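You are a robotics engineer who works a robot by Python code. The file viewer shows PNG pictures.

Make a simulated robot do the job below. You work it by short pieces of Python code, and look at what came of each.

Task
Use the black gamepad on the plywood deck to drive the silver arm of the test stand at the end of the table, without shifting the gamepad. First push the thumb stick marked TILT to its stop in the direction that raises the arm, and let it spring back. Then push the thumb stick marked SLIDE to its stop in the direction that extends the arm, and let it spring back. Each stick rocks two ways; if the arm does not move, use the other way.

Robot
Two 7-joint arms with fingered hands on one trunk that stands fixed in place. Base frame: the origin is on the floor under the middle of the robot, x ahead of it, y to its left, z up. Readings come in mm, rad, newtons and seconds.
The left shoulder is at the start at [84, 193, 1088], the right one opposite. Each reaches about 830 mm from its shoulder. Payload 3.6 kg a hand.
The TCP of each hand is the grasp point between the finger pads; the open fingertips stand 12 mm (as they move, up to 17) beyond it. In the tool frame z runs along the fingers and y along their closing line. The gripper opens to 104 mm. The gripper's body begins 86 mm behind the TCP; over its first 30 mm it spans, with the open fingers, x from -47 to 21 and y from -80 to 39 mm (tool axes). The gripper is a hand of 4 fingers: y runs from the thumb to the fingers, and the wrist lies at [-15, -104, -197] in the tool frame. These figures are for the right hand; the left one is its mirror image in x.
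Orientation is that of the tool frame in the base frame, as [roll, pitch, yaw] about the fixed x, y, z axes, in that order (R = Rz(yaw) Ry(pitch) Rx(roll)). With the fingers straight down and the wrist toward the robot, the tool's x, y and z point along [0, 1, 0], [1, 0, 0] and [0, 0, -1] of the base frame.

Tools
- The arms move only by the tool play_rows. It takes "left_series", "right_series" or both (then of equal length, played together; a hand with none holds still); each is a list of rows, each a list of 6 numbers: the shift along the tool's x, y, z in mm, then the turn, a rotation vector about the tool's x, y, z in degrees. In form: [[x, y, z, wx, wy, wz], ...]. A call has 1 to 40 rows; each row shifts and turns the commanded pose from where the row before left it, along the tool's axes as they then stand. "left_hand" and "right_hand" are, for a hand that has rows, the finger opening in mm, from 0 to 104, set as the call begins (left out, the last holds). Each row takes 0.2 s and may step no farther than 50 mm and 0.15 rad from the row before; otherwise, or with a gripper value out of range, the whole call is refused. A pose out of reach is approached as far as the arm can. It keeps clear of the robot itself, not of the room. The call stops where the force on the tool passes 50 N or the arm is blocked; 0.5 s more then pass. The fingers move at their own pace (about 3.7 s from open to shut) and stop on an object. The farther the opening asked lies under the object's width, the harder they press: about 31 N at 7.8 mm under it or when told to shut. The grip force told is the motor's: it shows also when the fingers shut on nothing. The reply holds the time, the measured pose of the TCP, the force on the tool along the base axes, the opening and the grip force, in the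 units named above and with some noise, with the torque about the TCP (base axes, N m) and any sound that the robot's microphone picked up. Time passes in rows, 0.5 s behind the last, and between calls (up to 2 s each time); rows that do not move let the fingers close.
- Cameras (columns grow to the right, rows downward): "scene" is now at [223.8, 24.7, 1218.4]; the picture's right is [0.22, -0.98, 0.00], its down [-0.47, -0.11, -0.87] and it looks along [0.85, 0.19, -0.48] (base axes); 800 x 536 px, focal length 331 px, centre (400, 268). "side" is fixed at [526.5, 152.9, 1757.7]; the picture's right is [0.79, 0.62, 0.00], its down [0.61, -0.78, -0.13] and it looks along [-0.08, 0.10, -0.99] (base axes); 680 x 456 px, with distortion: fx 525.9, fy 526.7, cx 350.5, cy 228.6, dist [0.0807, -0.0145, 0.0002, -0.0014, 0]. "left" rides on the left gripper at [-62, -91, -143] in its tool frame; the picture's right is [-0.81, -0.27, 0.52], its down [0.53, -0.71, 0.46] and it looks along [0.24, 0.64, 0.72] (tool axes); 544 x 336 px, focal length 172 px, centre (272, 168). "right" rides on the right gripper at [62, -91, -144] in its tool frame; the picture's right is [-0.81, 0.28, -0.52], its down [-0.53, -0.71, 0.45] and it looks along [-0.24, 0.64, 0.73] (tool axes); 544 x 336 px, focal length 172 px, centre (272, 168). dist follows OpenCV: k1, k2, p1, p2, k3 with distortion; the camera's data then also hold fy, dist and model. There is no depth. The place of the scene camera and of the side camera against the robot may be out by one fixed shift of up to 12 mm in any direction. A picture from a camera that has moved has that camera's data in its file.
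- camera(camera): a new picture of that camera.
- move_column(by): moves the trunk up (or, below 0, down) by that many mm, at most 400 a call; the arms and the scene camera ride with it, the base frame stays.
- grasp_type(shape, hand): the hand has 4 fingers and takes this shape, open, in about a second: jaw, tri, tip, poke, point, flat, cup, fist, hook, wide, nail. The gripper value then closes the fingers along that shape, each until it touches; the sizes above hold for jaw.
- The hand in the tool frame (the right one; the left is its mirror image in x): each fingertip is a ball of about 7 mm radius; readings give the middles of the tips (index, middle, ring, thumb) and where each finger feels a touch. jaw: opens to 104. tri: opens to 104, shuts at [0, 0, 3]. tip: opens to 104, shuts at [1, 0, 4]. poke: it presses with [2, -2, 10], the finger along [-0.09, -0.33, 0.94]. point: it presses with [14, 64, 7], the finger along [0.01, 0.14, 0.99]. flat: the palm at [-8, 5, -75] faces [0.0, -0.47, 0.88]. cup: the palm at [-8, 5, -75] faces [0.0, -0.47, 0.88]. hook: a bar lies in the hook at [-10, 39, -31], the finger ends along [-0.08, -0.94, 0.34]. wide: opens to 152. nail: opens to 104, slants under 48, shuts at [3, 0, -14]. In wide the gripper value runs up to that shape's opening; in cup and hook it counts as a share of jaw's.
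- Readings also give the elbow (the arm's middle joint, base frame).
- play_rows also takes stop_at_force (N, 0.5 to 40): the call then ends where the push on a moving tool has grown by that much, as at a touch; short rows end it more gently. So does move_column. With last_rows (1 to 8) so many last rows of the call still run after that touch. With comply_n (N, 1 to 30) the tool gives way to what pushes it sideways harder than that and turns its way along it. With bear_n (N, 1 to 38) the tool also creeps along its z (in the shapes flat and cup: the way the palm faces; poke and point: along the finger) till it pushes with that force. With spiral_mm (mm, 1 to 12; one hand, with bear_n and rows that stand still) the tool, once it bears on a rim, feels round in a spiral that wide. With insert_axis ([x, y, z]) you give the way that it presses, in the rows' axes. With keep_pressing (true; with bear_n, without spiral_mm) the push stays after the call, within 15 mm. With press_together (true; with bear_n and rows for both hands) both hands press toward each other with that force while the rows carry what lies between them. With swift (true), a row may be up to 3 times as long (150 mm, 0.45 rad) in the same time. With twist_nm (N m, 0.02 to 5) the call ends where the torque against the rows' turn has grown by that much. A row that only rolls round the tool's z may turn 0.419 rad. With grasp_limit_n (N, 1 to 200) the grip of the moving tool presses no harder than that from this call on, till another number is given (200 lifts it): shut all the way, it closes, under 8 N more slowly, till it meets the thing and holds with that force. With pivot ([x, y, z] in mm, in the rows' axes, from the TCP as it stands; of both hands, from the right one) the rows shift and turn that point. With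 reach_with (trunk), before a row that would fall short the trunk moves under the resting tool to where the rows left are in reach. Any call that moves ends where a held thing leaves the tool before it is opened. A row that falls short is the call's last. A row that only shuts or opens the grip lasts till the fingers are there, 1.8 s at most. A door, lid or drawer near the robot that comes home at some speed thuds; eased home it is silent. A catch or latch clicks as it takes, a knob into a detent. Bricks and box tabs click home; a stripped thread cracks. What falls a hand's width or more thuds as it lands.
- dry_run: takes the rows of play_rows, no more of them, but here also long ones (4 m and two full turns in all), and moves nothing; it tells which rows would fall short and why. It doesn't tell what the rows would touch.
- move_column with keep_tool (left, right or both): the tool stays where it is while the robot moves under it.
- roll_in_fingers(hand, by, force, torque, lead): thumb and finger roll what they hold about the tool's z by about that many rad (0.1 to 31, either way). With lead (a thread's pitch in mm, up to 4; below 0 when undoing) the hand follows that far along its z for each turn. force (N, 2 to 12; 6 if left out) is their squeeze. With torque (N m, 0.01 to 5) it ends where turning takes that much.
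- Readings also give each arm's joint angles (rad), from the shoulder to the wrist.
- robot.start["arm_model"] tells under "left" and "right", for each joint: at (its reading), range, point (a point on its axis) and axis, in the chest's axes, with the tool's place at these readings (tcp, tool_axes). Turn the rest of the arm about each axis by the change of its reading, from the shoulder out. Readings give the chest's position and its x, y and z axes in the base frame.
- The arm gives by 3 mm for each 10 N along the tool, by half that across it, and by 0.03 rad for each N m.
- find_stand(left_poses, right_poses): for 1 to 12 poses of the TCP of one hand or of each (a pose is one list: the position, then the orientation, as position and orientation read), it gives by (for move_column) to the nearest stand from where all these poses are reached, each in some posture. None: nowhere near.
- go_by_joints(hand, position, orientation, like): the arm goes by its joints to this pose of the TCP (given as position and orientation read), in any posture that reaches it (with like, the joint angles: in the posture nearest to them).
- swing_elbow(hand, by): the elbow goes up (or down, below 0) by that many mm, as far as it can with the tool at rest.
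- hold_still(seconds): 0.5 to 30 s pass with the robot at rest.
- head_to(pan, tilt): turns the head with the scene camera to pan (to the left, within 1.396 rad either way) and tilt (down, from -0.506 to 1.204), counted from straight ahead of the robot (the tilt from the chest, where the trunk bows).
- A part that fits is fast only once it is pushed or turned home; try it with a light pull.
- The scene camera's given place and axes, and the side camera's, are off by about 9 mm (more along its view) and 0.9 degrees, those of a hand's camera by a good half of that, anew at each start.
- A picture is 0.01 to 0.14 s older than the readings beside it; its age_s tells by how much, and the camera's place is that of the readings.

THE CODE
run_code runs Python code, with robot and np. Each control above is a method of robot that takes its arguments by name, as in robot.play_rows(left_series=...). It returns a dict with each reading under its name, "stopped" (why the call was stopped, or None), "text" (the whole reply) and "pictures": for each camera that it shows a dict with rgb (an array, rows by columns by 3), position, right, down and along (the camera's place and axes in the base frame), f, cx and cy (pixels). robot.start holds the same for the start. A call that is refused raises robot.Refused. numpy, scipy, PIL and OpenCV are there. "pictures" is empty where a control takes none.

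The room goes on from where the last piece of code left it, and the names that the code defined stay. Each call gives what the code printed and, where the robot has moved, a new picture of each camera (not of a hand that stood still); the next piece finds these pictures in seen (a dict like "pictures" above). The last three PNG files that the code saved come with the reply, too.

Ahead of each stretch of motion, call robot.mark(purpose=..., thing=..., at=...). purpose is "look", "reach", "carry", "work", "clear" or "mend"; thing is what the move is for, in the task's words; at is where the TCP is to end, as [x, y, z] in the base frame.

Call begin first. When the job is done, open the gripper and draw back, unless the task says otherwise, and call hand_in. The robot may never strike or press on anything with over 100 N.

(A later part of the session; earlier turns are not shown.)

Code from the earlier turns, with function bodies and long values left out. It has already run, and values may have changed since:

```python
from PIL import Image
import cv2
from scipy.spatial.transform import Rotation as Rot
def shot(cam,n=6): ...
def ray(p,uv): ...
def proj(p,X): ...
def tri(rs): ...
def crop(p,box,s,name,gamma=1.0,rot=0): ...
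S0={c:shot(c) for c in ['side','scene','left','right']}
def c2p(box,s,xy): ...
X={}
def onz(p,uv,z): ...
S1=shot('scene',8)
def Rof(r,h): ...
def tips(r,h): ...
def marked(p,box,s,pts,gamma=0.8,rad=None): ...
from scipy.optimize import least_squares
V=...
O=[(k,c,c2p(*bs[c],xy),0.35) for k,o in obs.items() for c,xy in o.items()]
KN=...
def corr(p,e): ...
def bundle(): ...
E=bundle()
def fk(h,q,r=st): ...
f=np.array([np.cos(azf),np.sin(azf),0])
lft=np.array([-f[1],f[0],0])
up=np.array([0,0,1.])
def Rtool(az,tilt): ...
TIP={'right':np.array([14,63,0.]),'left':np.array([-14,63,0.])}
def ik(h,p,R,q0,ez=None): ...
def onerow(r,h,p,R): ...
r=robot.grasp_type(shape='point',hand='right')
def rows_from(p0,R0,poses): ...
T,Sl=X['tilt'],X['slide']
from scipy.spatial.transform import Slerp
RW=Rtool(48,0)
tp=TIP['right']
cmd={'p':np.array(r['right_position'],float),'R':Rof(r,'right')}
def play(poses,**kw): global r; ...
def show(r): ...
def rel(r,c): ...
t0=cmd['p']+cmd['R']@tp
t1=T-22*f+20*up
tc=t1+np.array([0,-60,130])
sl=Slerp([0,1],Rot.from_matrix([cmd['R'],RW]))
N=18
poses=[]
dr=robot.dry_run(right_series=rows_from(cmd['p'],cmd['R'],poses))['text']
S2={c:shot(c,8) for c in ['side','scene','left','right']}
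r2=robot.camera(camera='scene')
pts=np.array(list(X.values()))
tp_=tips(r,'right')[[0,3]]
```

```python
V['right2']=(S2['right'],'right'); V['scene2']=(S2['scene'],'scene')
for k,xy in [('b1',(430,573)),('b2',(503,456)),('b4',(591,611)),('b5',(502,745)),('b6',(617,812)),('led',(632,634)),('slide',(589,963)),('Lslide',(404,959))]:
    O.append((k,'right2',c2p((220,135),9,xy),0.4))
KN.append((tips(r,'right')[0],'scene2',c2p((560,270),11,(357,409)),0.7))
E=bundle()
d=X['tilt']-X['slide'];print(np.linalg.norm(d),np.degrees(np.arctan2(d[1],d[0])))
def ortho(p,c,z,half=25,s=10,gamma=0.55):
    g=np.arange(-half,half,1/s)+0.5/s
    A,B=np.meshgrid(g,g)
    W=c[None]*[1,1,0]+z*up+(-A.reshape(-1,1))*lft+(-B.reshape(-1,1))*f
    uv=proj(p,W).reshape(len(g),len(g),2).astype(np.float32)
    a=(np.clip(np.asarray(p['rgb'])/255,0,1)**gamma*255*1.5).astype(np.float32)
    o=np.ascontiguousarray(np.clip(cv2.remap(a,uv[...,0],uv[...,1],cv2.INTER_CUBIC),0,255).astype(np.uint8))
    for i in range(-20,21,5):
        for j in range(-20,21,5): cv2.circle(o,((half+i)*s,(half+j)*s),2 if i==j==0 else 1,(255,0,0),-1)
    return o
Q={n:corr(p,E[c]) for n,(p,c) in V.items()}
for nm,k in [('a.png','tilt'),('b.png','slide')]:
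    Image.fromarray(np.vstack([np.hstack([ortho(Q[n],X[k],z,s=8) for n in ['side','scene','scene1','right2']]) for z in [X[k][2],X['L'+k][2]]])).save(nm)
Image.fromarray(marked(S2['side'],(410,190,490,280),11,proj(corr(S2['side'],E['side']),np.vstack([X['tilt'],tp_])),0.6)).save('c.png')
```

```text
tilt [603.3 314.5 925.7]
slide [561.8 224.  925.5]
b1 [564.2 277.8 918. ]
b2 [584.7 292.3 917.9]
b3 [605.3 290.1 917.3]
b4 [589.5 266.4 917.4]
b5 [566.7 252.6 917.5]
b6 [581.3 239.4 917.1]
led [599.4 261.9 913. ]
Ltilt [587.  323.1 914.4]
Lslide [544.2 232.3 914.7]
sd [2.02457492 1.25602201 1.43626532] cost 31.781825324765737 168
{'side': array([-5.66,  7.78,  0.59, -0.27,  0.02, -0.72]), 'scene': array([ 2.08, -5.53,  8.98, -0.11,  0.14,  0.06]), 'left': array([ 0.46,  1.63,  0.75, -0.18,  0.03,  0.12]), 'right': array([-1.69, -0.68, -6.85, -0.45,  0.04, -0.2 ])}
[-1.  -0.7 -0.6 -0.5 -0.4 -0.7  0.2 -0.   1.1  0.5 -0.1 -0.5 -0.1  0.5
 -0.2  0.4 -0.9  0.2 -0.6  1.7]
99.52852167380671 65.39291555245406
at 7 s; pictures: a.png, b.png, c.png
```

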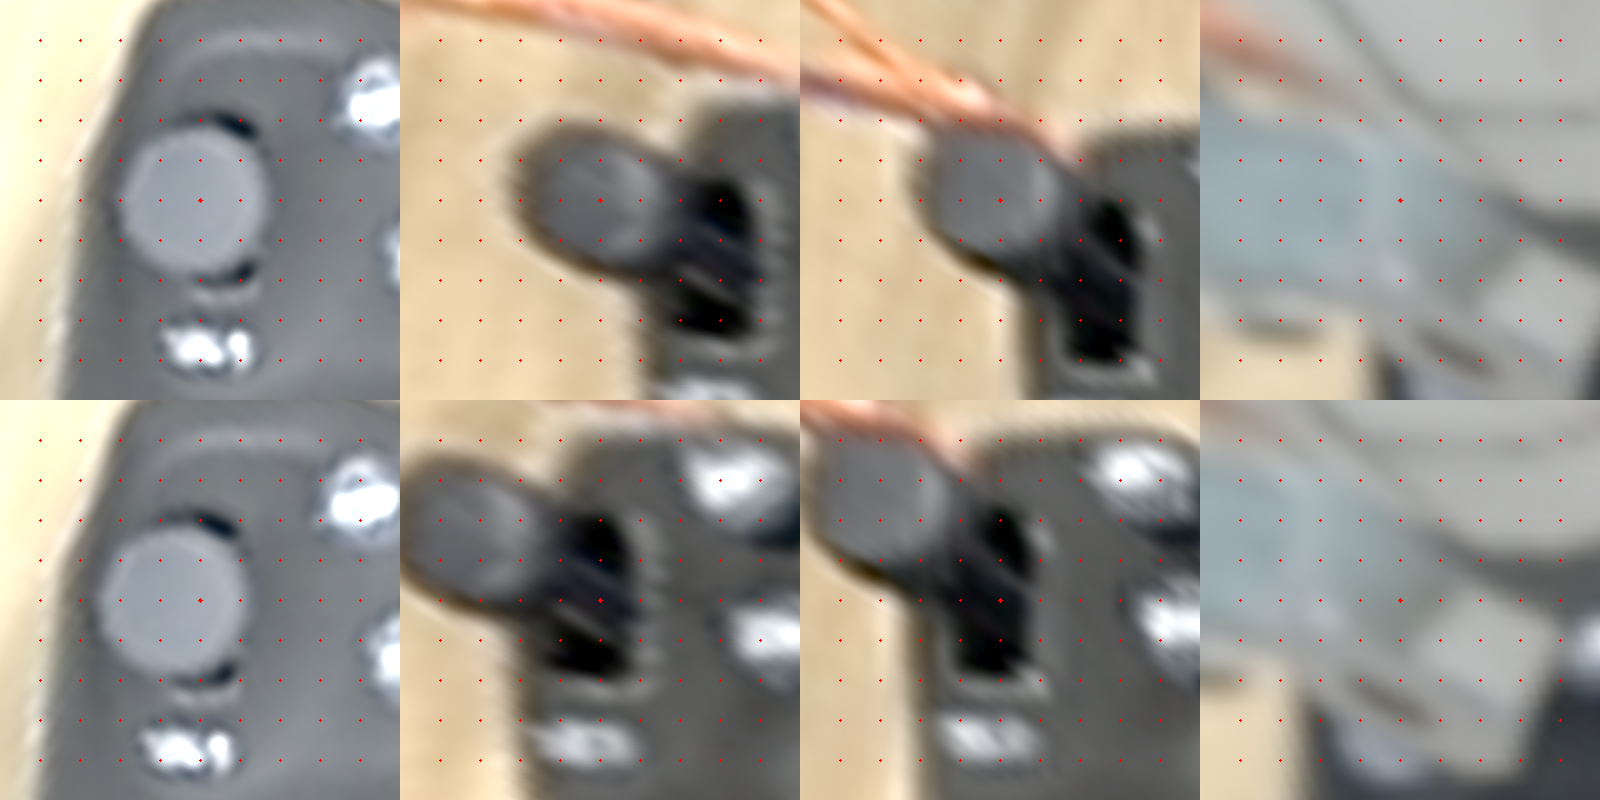

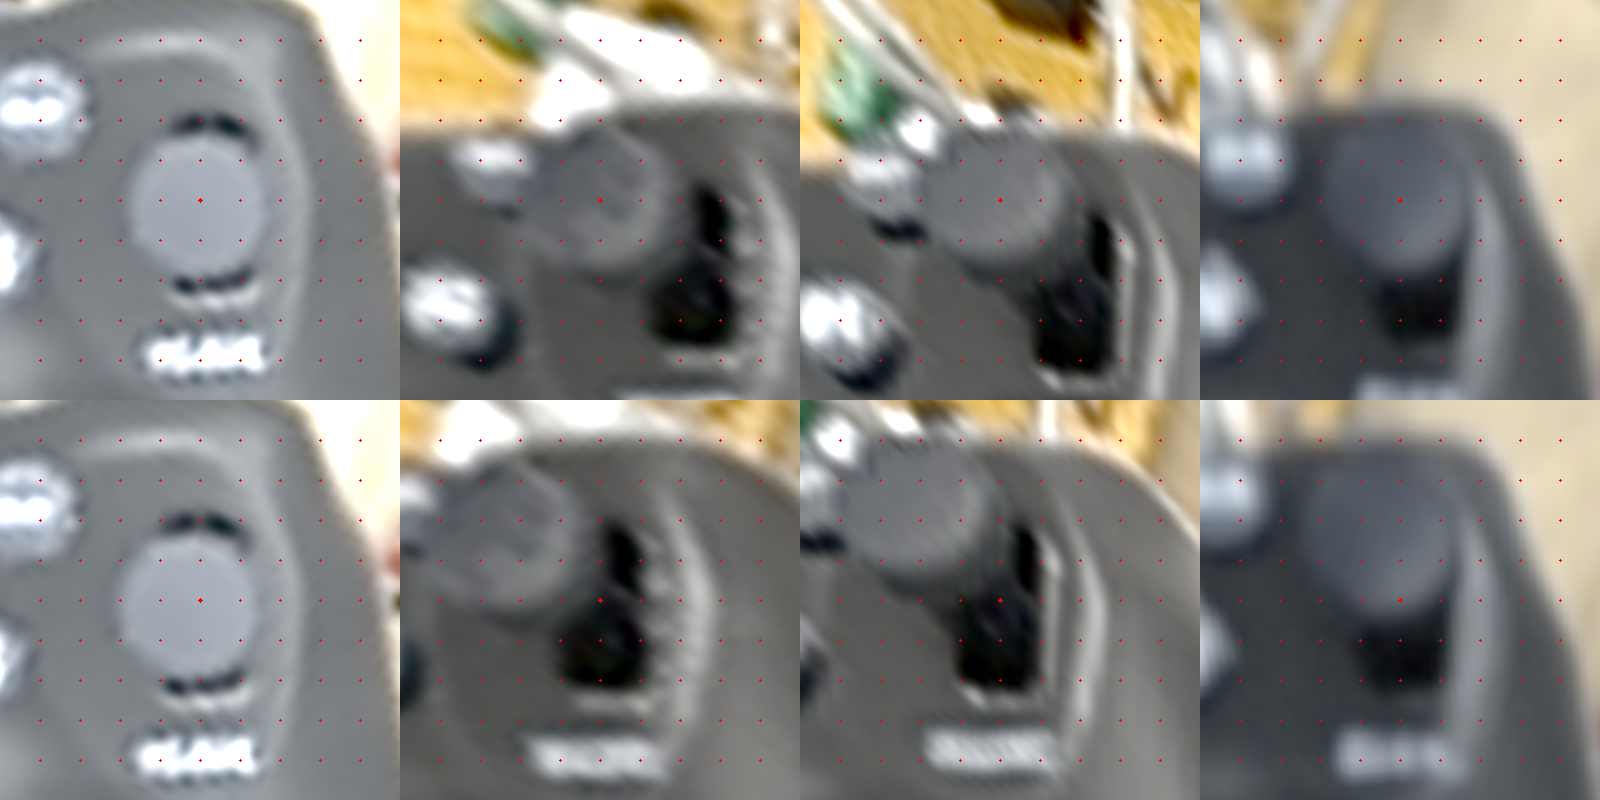

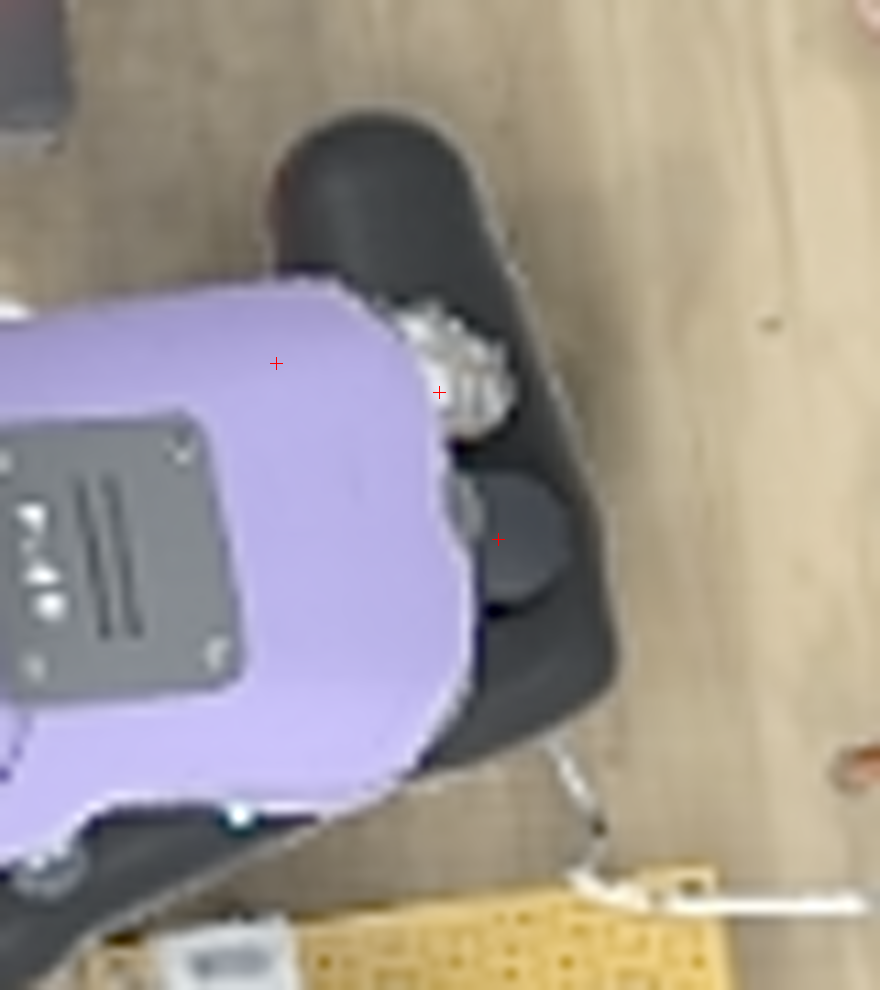

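```python
azf=np.radians(65.3-90); f=np.array([np.cos(azf),np.sin(azf),0]); lft=np.array([-f[1],f[0],0])
T=X['tilt']+0.4*lft; T[2]=925.0; Sl=X['slide']+0.3*lft; Sl[2]=925.0
tp=np.array(r['right_fingertips'][0])
print('cmd',cmd['p'].round(1),'meas',r['right_position'])
off=np.array(r['right_position'])-cmd['p']
def tipposes(c,lst): return [(c+a*f+b*lft+h*up-RW@tp-off,RW) for a,b,h in lst]
play(tipposes(T,[(-21.5,-1,15),(-21,0,10),(-20.5,0,5),(-20,0,1.5),(-20,0,0),(-20,0,0),(-20,0,0),(-20,0,0)]),stop_at_force=4)
show(r); print(rel(r,T))
def look(n=6): return {c:shot(c,n) for c in ['side','scene','left','right']}
S3=look()
def views(S,sbox=(420,200,480,270),cbox=(565,285,645,355)):
    tp_=tips(r,'right')[[0]]
    A=marked(S['side'],sbox,11,proj(corr(S['side'],E['side']),tp_),0.55)
    B=marked(S['scene'],cbox,11,proj(corr(S['scene'],E['scene']),tp_),0.55)
    Image.fromarray(np.hstack([A,B])).save('a.png')
    A=marked(S['right'],(230,135,320,245),7,proj(corr(S['right'],E['right']),tp_),0.55)
    B=marked(S['left'],(295,120,380,190),11,proj(corr(S['left'],E['left']),tp_),0.55)
    Image.fromarray(np.hstack([A,B])).save('b.png')
views(S3)
```

```text
cmd [551.3 269.5 948.1] meas [553.0, 269.5, 947.8]
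time_s: 9.1
right_position: [556.0, 271.1, 927.5]
right_orientation: [-3.137, 0.002, 2.403]
right_force: [1.2, 0.0, -0.1]
right_mean force: [-0.14, -0.11, 0.14]
right_moment: [-0.03, 0.0, -0.03]
right_gripper_width: 0.0
right_grasp_force: 0.0
right_shape: point
right_fingertips: [[13.5, 58.5, 2.7], [-10.2, -6.8, -58.3], [-24.8, -9.5, -62.8], [17.8, 31.0, -27.2]]
right_joint angles: [2.239, -0.284, -1.562, 0.946, -1.772, 1.021, -2.67]
right_elbow: [373.5, -79.2, 1113.8]
right joints allow a turn about the tool's z of: [0.349, -0.175]
trunk travel left (down, up): [-318.0, 218.0]
chest position: [67.2, -0.4, 1098.9]
chest axes: [[0.8354, 0.0, -0.5496], [0.0, 1.0, 0.0], [0.5496, 0.0, 0.8354]]
head pan, tilt: [1.1, 0.506]
[-20.    0.3  -0.5]
at 9 s; pictures: scene, right, side, a.png, b.png
```

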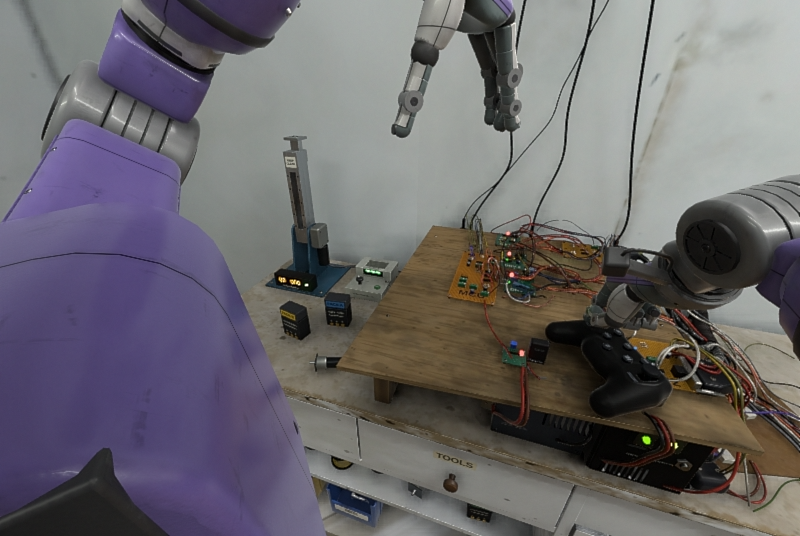

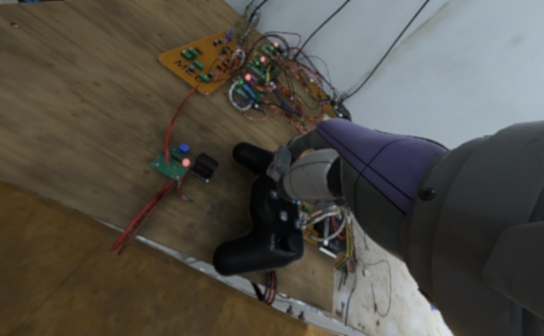

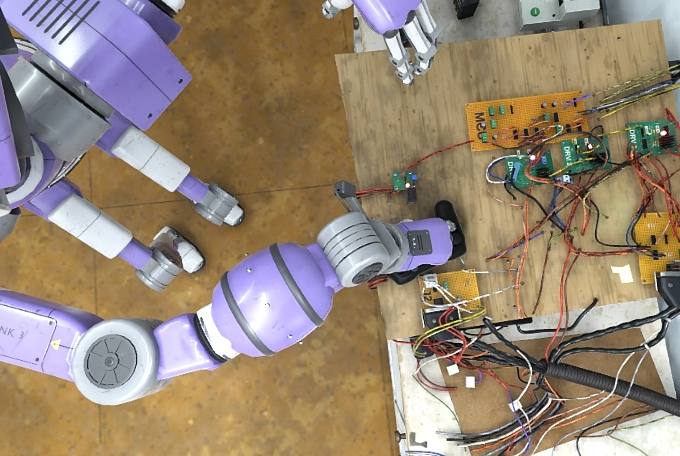

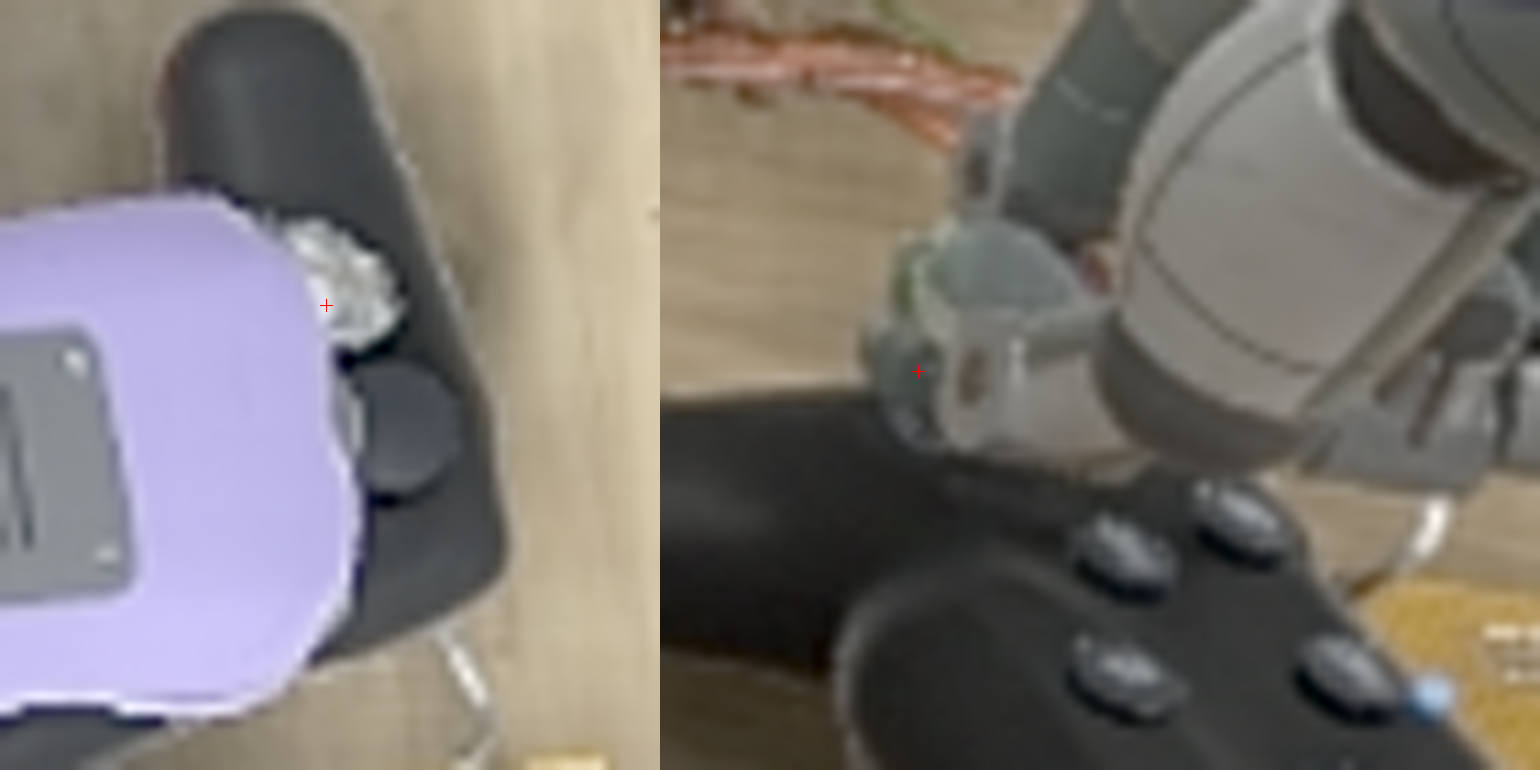

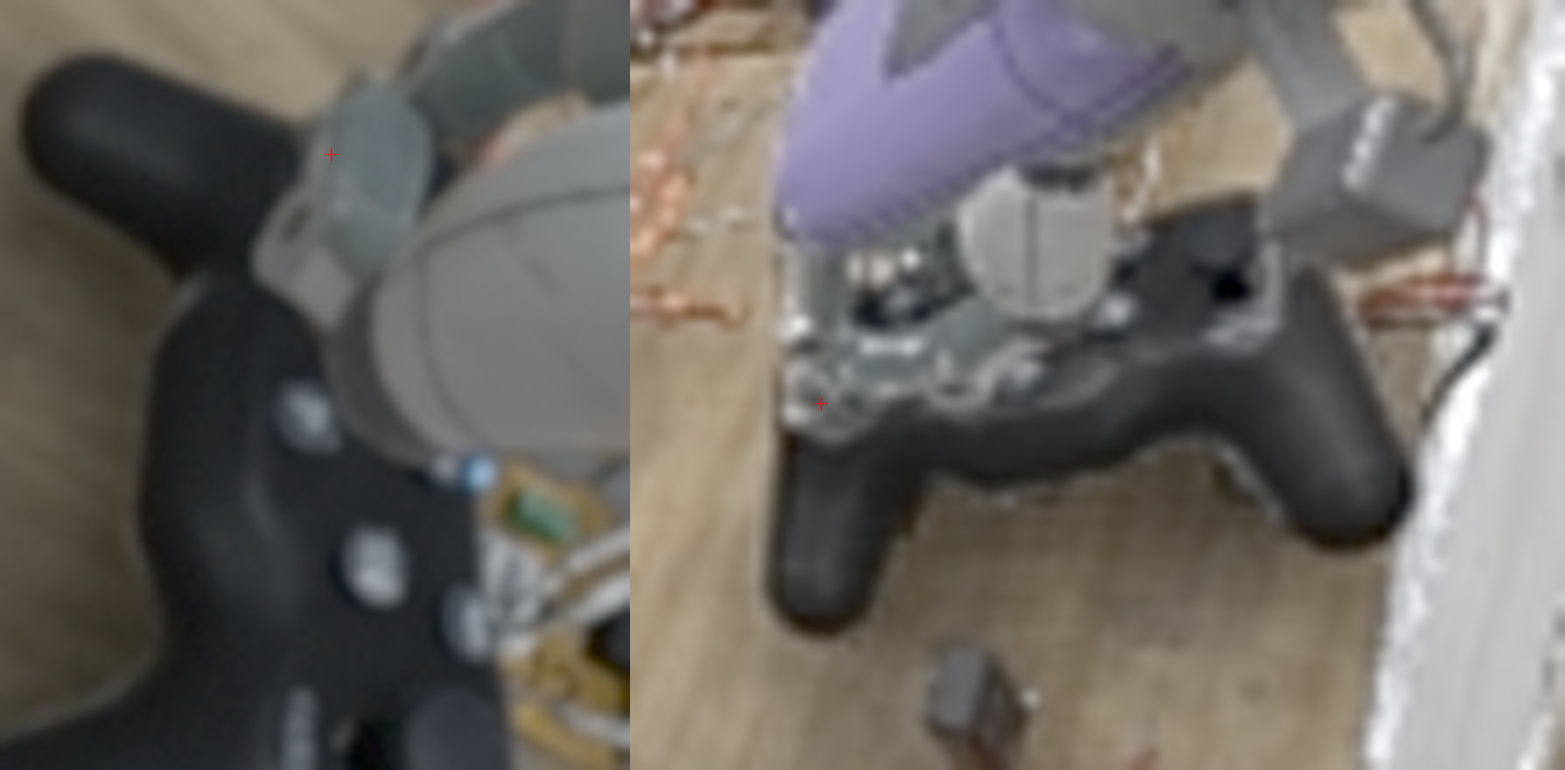

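```python
from scipy.ndimage import map_coordinates, gaussian_filter
def gray(p): return np.asarray(p['rgb']).mean(2)
def shift(p0,p1,box):
    a=gaussian_filter(gray(p0),0.7); b=gaussian_filter(gray(p1),0.7)
    yy,xx=np.mgrid[box[1]:box[3],box[0]:box[2]].astype(float); t=a[box[1]:box[3],box[0]:box[2]]
    s=least_squares(lambda v:(v[2]*map_coordinates(b,[yy+v[1],xx+v[0]],order=1)+v[3]-t).ravel(),[0.01,0.01,1,0],diff_step=None)
    return s.x[:2]
def side_mm(uv,d,z):
    Cs=corr(S0['side'],E['side']); w=onz(Cs,(uv[0]+d[0],uv[1]+d[1]),z)-onz(Cs,uv,z); return np.round([w@f,w@lft],2)
def padshift(S):
    print('pad far handle (side, mm f/l)',side_mm((444,207),shift(S0['side'],S['side'],(432,196,457,213)),900),
          'far handle (scene px)',(shift(S1,S['scene'],(541,317,562,345))-shift(S1,S['scene'],(498,338,528,370))).round(2),
          'near handle (scene px)',(shift(S1,S['scene'],(585,390,615,421))-shift(S1,S['scene'],(498,338,528,370))).round(2))
def stand(*Ss,name='c.png'):
    Image.fromarray(np.vstack([np.hstack([marked(S,(235,60,375,305),3,[]) for S in Ss]),np.hstack([marked(S,(273,265,315,295),10,[],1.2) for S in Ss])])).save(name)
def orth(c,*Ss,name='b.png'):
    Image.fromarray(np.hstack([ortho(corr(S['side'],E['side']),c,925.7,s=12) for S in Ss])).save(name)
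robot.mark(purpose='work',thing='thumb stick marked TILT',at=list(map(float,T-7*f-RW@tp)))
play(tipposes(T,[(a,0,0) for a in [-18,-16,-14,-12,-10,-10,-10,-10,-10]]))
show(r); print(rel(r,T))
S4=look(); padshift(S4); views(S4); orth(X['tilt'],S3,S4); stand(S3['scene'],S4['scene'])
```

```text
time_s: 10.9
right_position: [564.1, 267.1, 927.5]
right_orientation: [-3.137, 0.002, 2.405]
right_force: [-0.6, 0.0, -0.8]
right_mean force: [-0.09, 0.29, 0.23]
right_moment: [0.02, -0.01, 0.04]
right_gripper_width: 95.9
right_grasp_force: 0.2
right_shape: point
right_fingertips: [[13.7, 62.3, 0.1], [-10.2, -6.8, -58.3], [-24.8, -9.5, -62.8], [17.8, 31.0, -27.2]]
right_touch: [[8.5, 62.0, -0.6], -, -, -]
right_joint angles: [2.234, -0.284, -1.555, 0.913, -1.759, 1.018, -2.709]
right_elbow: [376.0, -76.6, 1111.1]
right joints allow a turn about the tool's z of: [0.349, -0.175]
trunk travel left (down, up): [-318.0, 218.0]
chest position: [67.1, -0.3, 1098.9]
chest axes: [[0.8354, 0.0, -0.5496], [0.0, 1.0, 0.0], [0.5496, 0.0, 0.8354]]
head pan, tilt: [1.1, 0.506]
[-10.1   3.7   2.1]
pad far handle (side, mm f/l) [3.67 0.96] far handle (scene px) [ 2.05 -0.56] near handle (scene px) [-0.89 -0.9 ]
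at 11 s; pictures: scene, right, side, a.png, b.png, c.png
```

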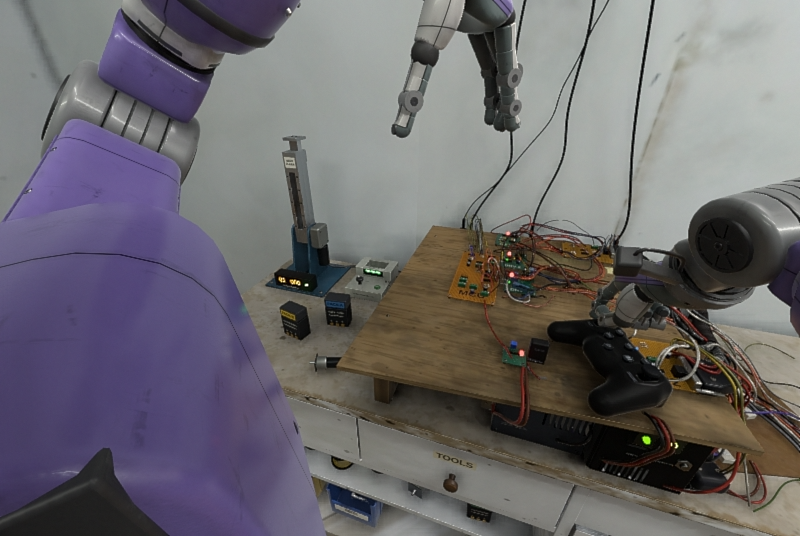

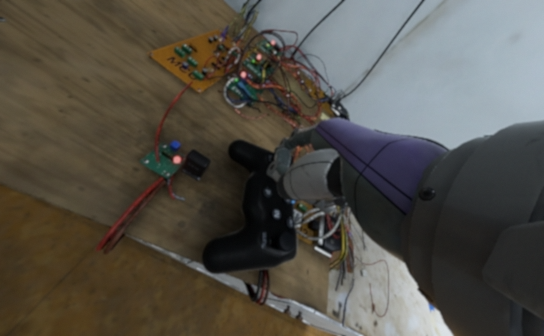

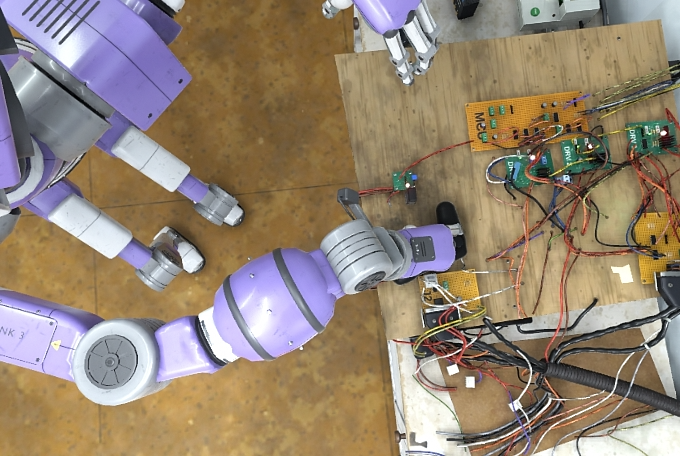

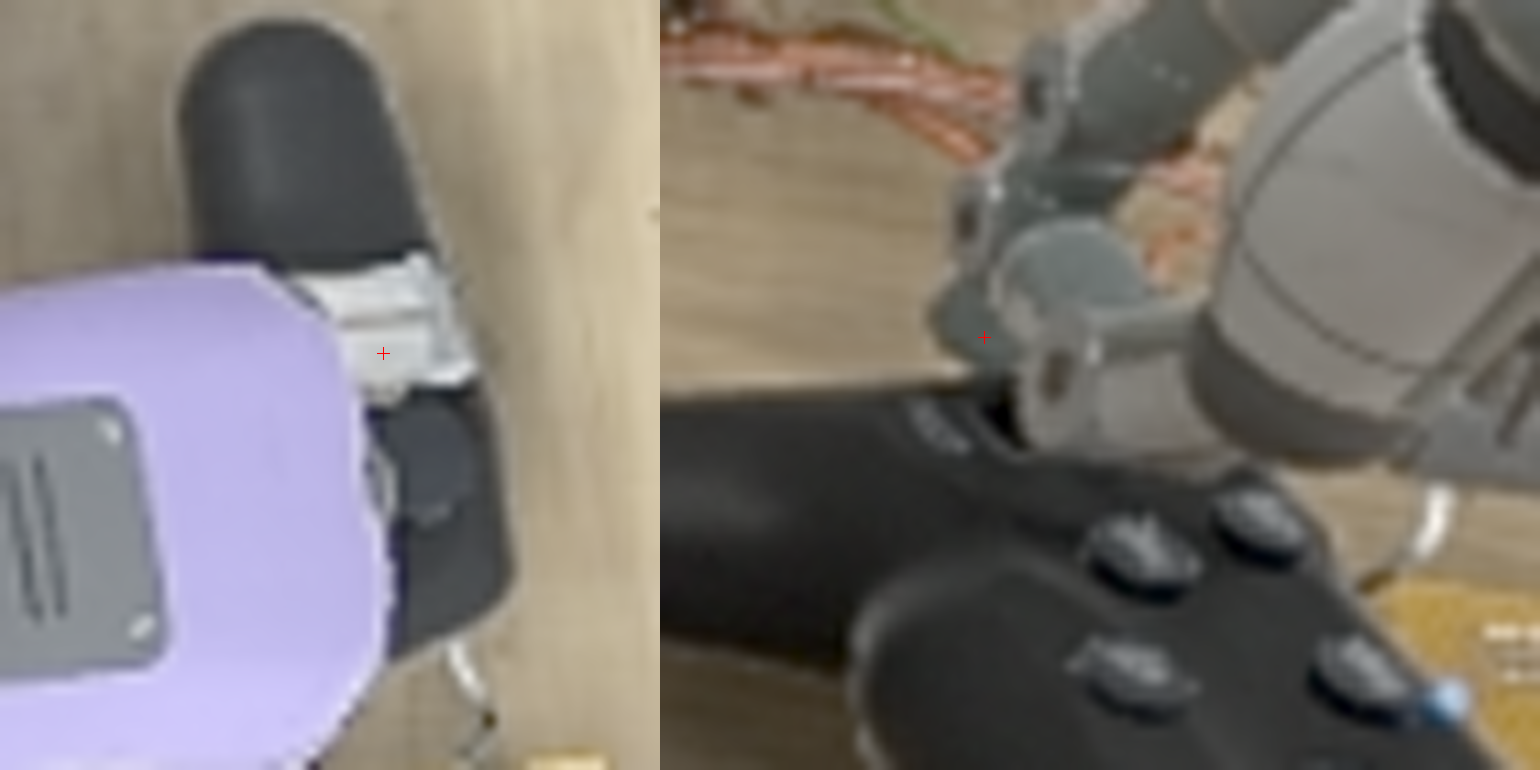

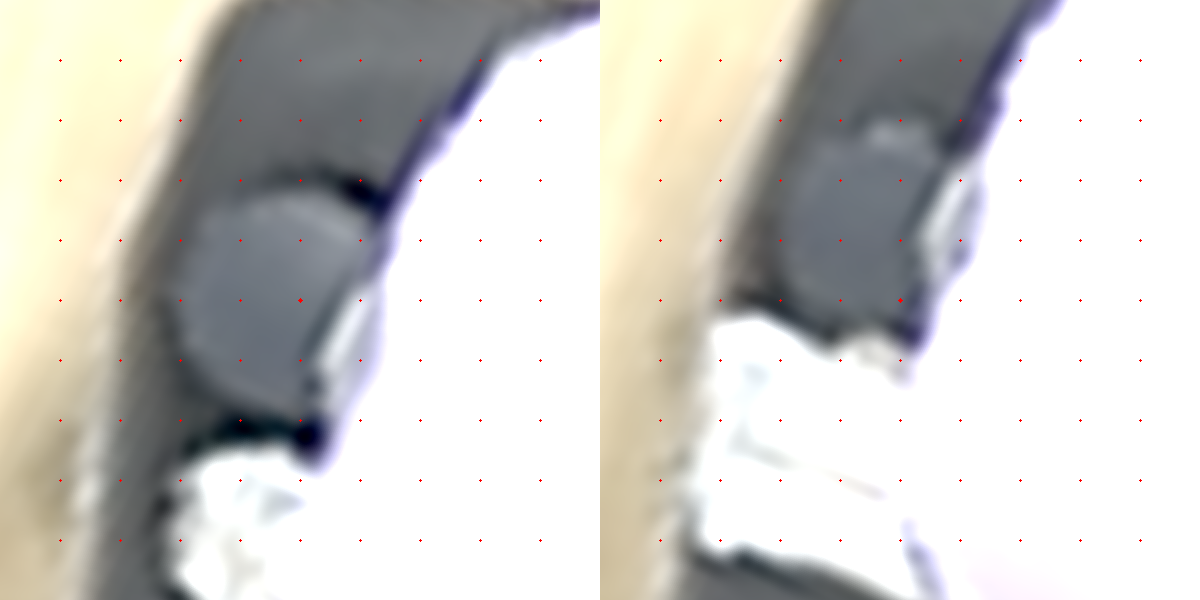

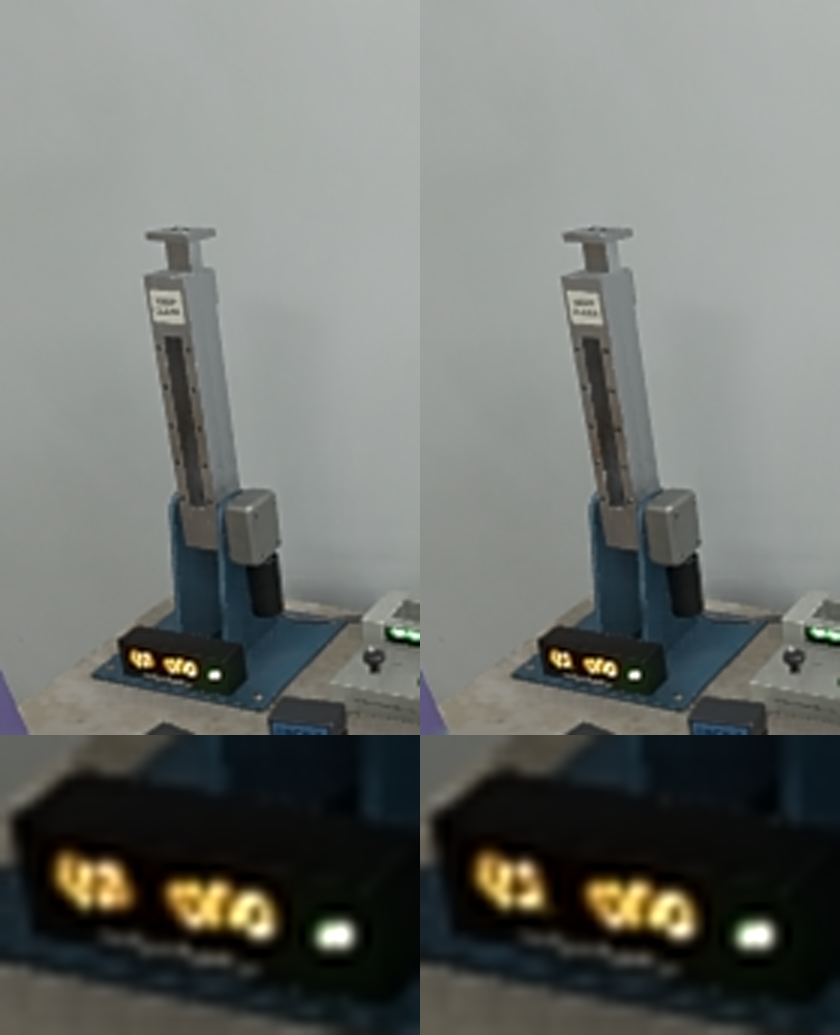

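```python
S5=look(10); padshift(S3); padshift(S5)
for S in [S2,S3,S4,S5]:
    print('arm top',shift(S1,S['scene'],(280,130,312,175)).round(2),'base',shift(S1,S['scene'],(305,222,352,268)).round(2))
Image.fromarray(np.hstack([marked(S['right'],(255,110,345,200),8,[],0.6) for S in [S3,S5]])).save('a.png')
Image.fromarray(np.hstack([marked(S['scene'],(570,260,660,350),8,[],0.6) for S in [S3,S5]])).save('b.png')
stand(S3['scene'],S4['scene'],S5['scene'])
```

```text
pad far handle (side, mm f/l) [ 0.15 -0.4 ] far handle (scene px) [0.02 0.02] near handle (scene px) [ 0.37 -0.16]
pad far handle (side, mm f/l) [3.66 0.95] far handle (scene px) [ 2.04 -0.56] near handle (scene px) [-0.9  -0.89]
arm top [ 0.01 -0.11] base [-0.01 -0.08]
arm top [ 0.01 -0.12] base [ 0.   -0.08]
arm top [-0.85  0.14] base [ 0.01 -0.1 ]
arm top [-0.85  0.14] base [ 0.01 -0.1 ]
at 11 s; pictures: a.png, b.png, c.png
```

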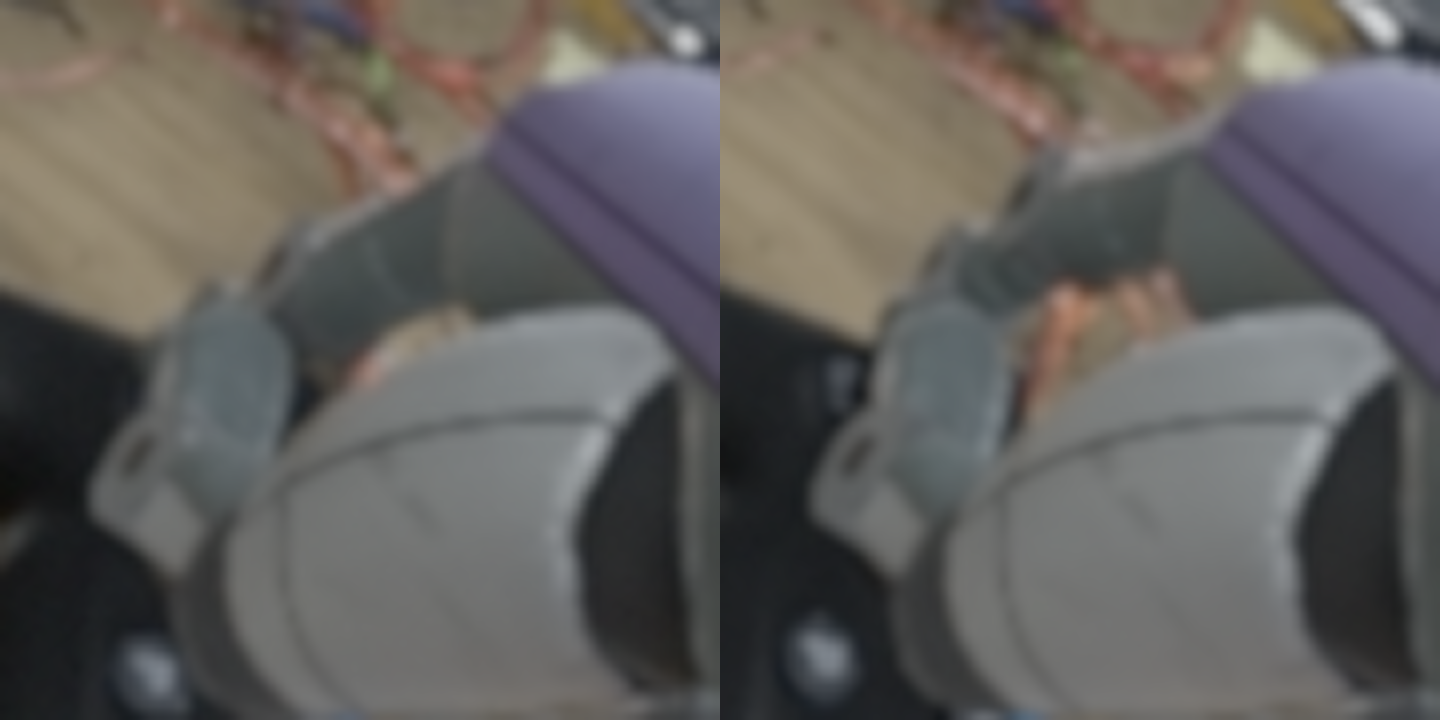

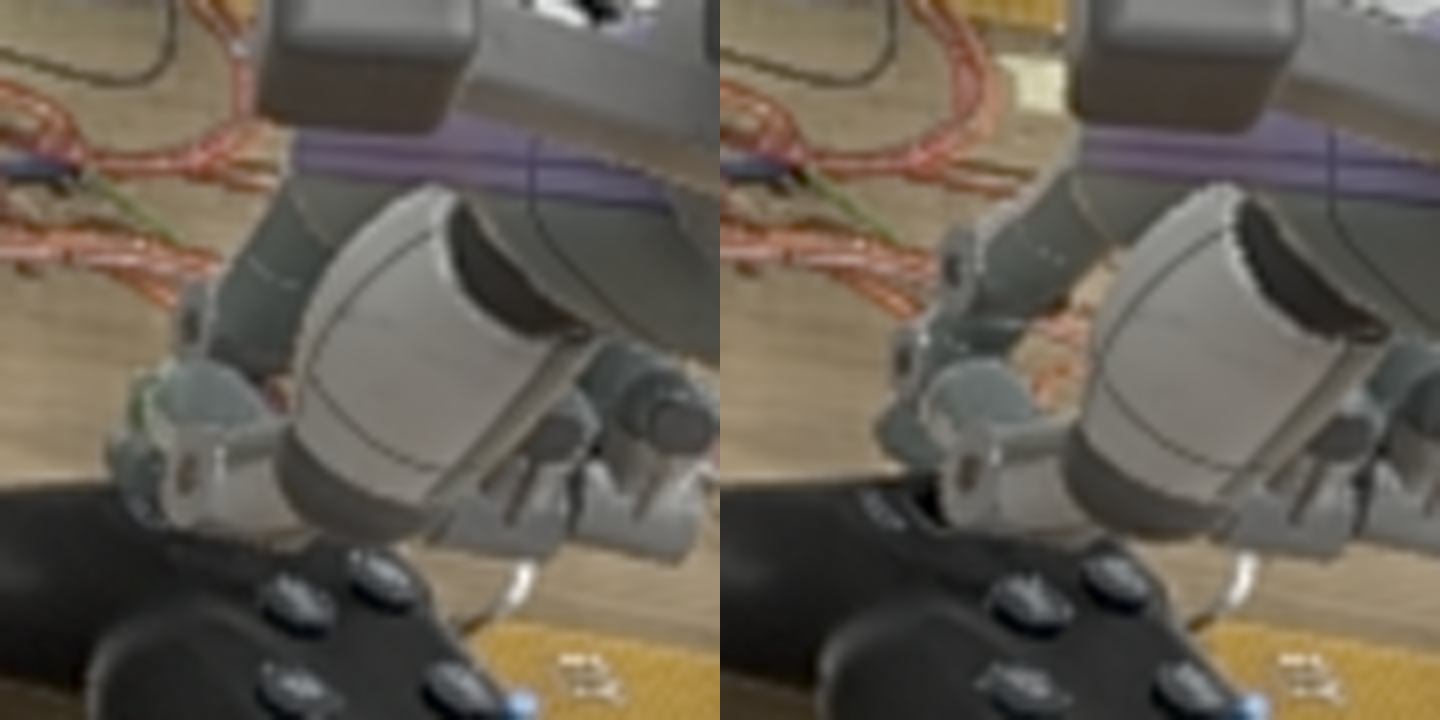

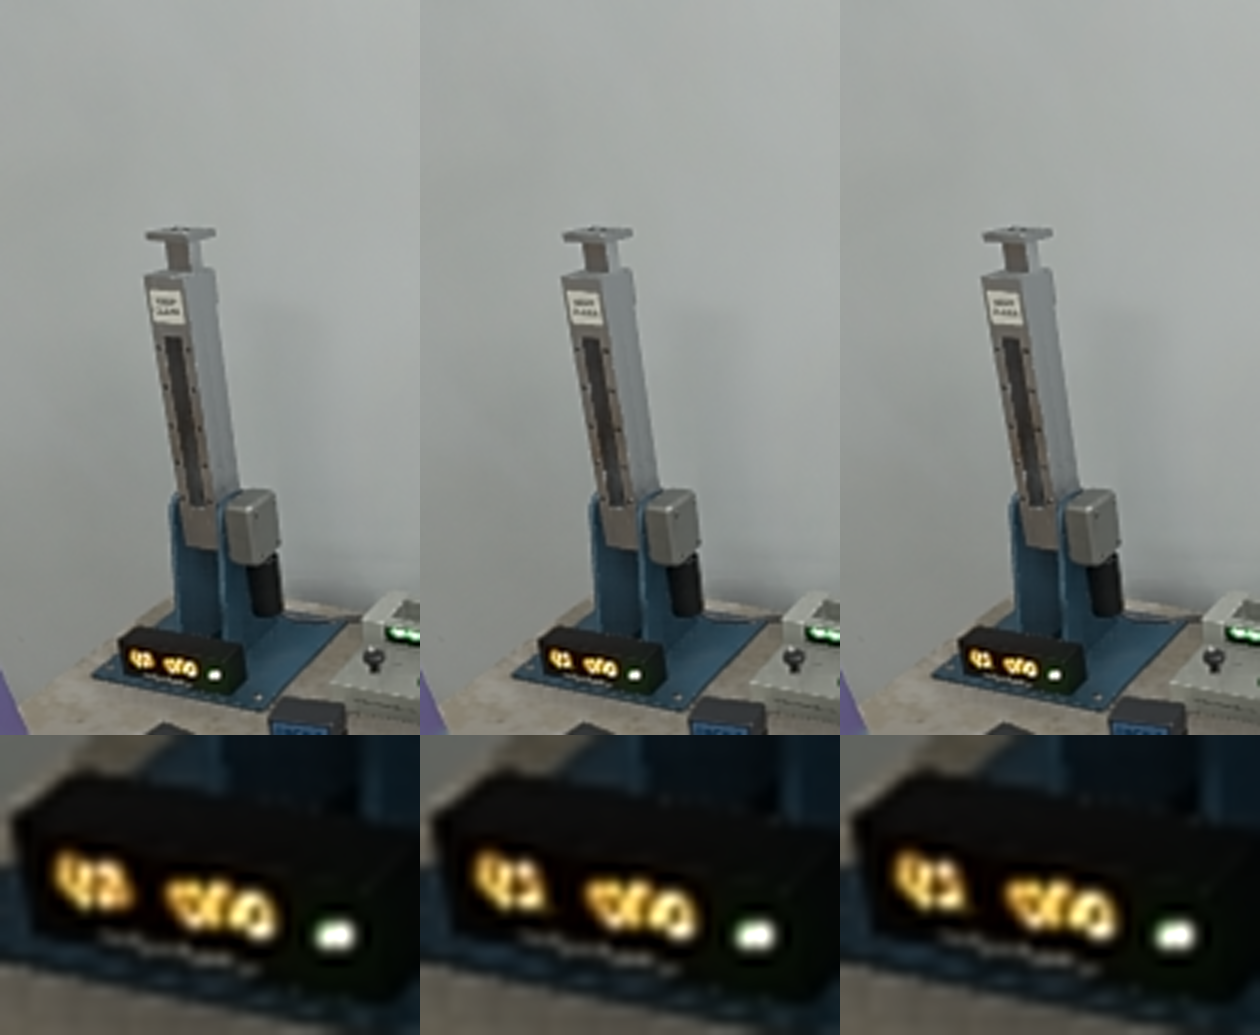

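```python
def up_(p,box,s,g=0.8,k=1.0):
    a=np.clip(np.asarray(p['rgb'])/255,0,1)**g*255*k
    im=Image.fromarray(np.clip(a,0,255).astype(np.uint8)).crop(box); return np.asarray(im.resize((im.width*s,im.height*s),Image.LANCZOS))
Image.fromarray(np.hstack([up_(S1,(272,125,322,185),14,1.1,1.4),up_(S1,(285,212,335,272),14,0.8,1.3)])).save('a.png')
Image.fromarray(up_(S5['left'],(120,270,250,336),10,0.8,1.2)).save('b.png')
Image.fromarray(np.vstack([up_(S,(272,268,314,292),22,1.6) for S in [S3['scene'],S5['scene']]])).save('c.png')
C1=corr(S1,E['scene']); CL=corr(S0['left'],E['left'])
pp=lambda xy:c2p((250,120),6,xy); pl=lambda xy:c2p((140,220),5,xy)
for n,a,b in [('plate FR',(440,1058),(452,511)),('plate BR',(606,884),(322,366)),('btn',(763,1002),(463,262)),('hole',(425,1034),(428,516))]:
    print(n,tri([ray(C1,pp(a)),ray(CL,pl(b))]))
```

```text
plate FR (array([323.08528298, 869.26006401, 717.74550787]), [3.8491754964676876, 3.849175496467518])
plate BR (array([ 449.33429272, 1002.47869134,  709.95570922]), [3.670036506104182, 3.670036506104155])
btn (array([463.48864733, 821.4408961 , 733.40642162]), [2.0632485478286524, 2.0632485478288225])
hole (array([324.70166726, 895.93455066, 714.28133097]), [2.2742432800657673, 2.2742432800658148])
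at 11 s; pictures: a.png, b.png, c.png
```

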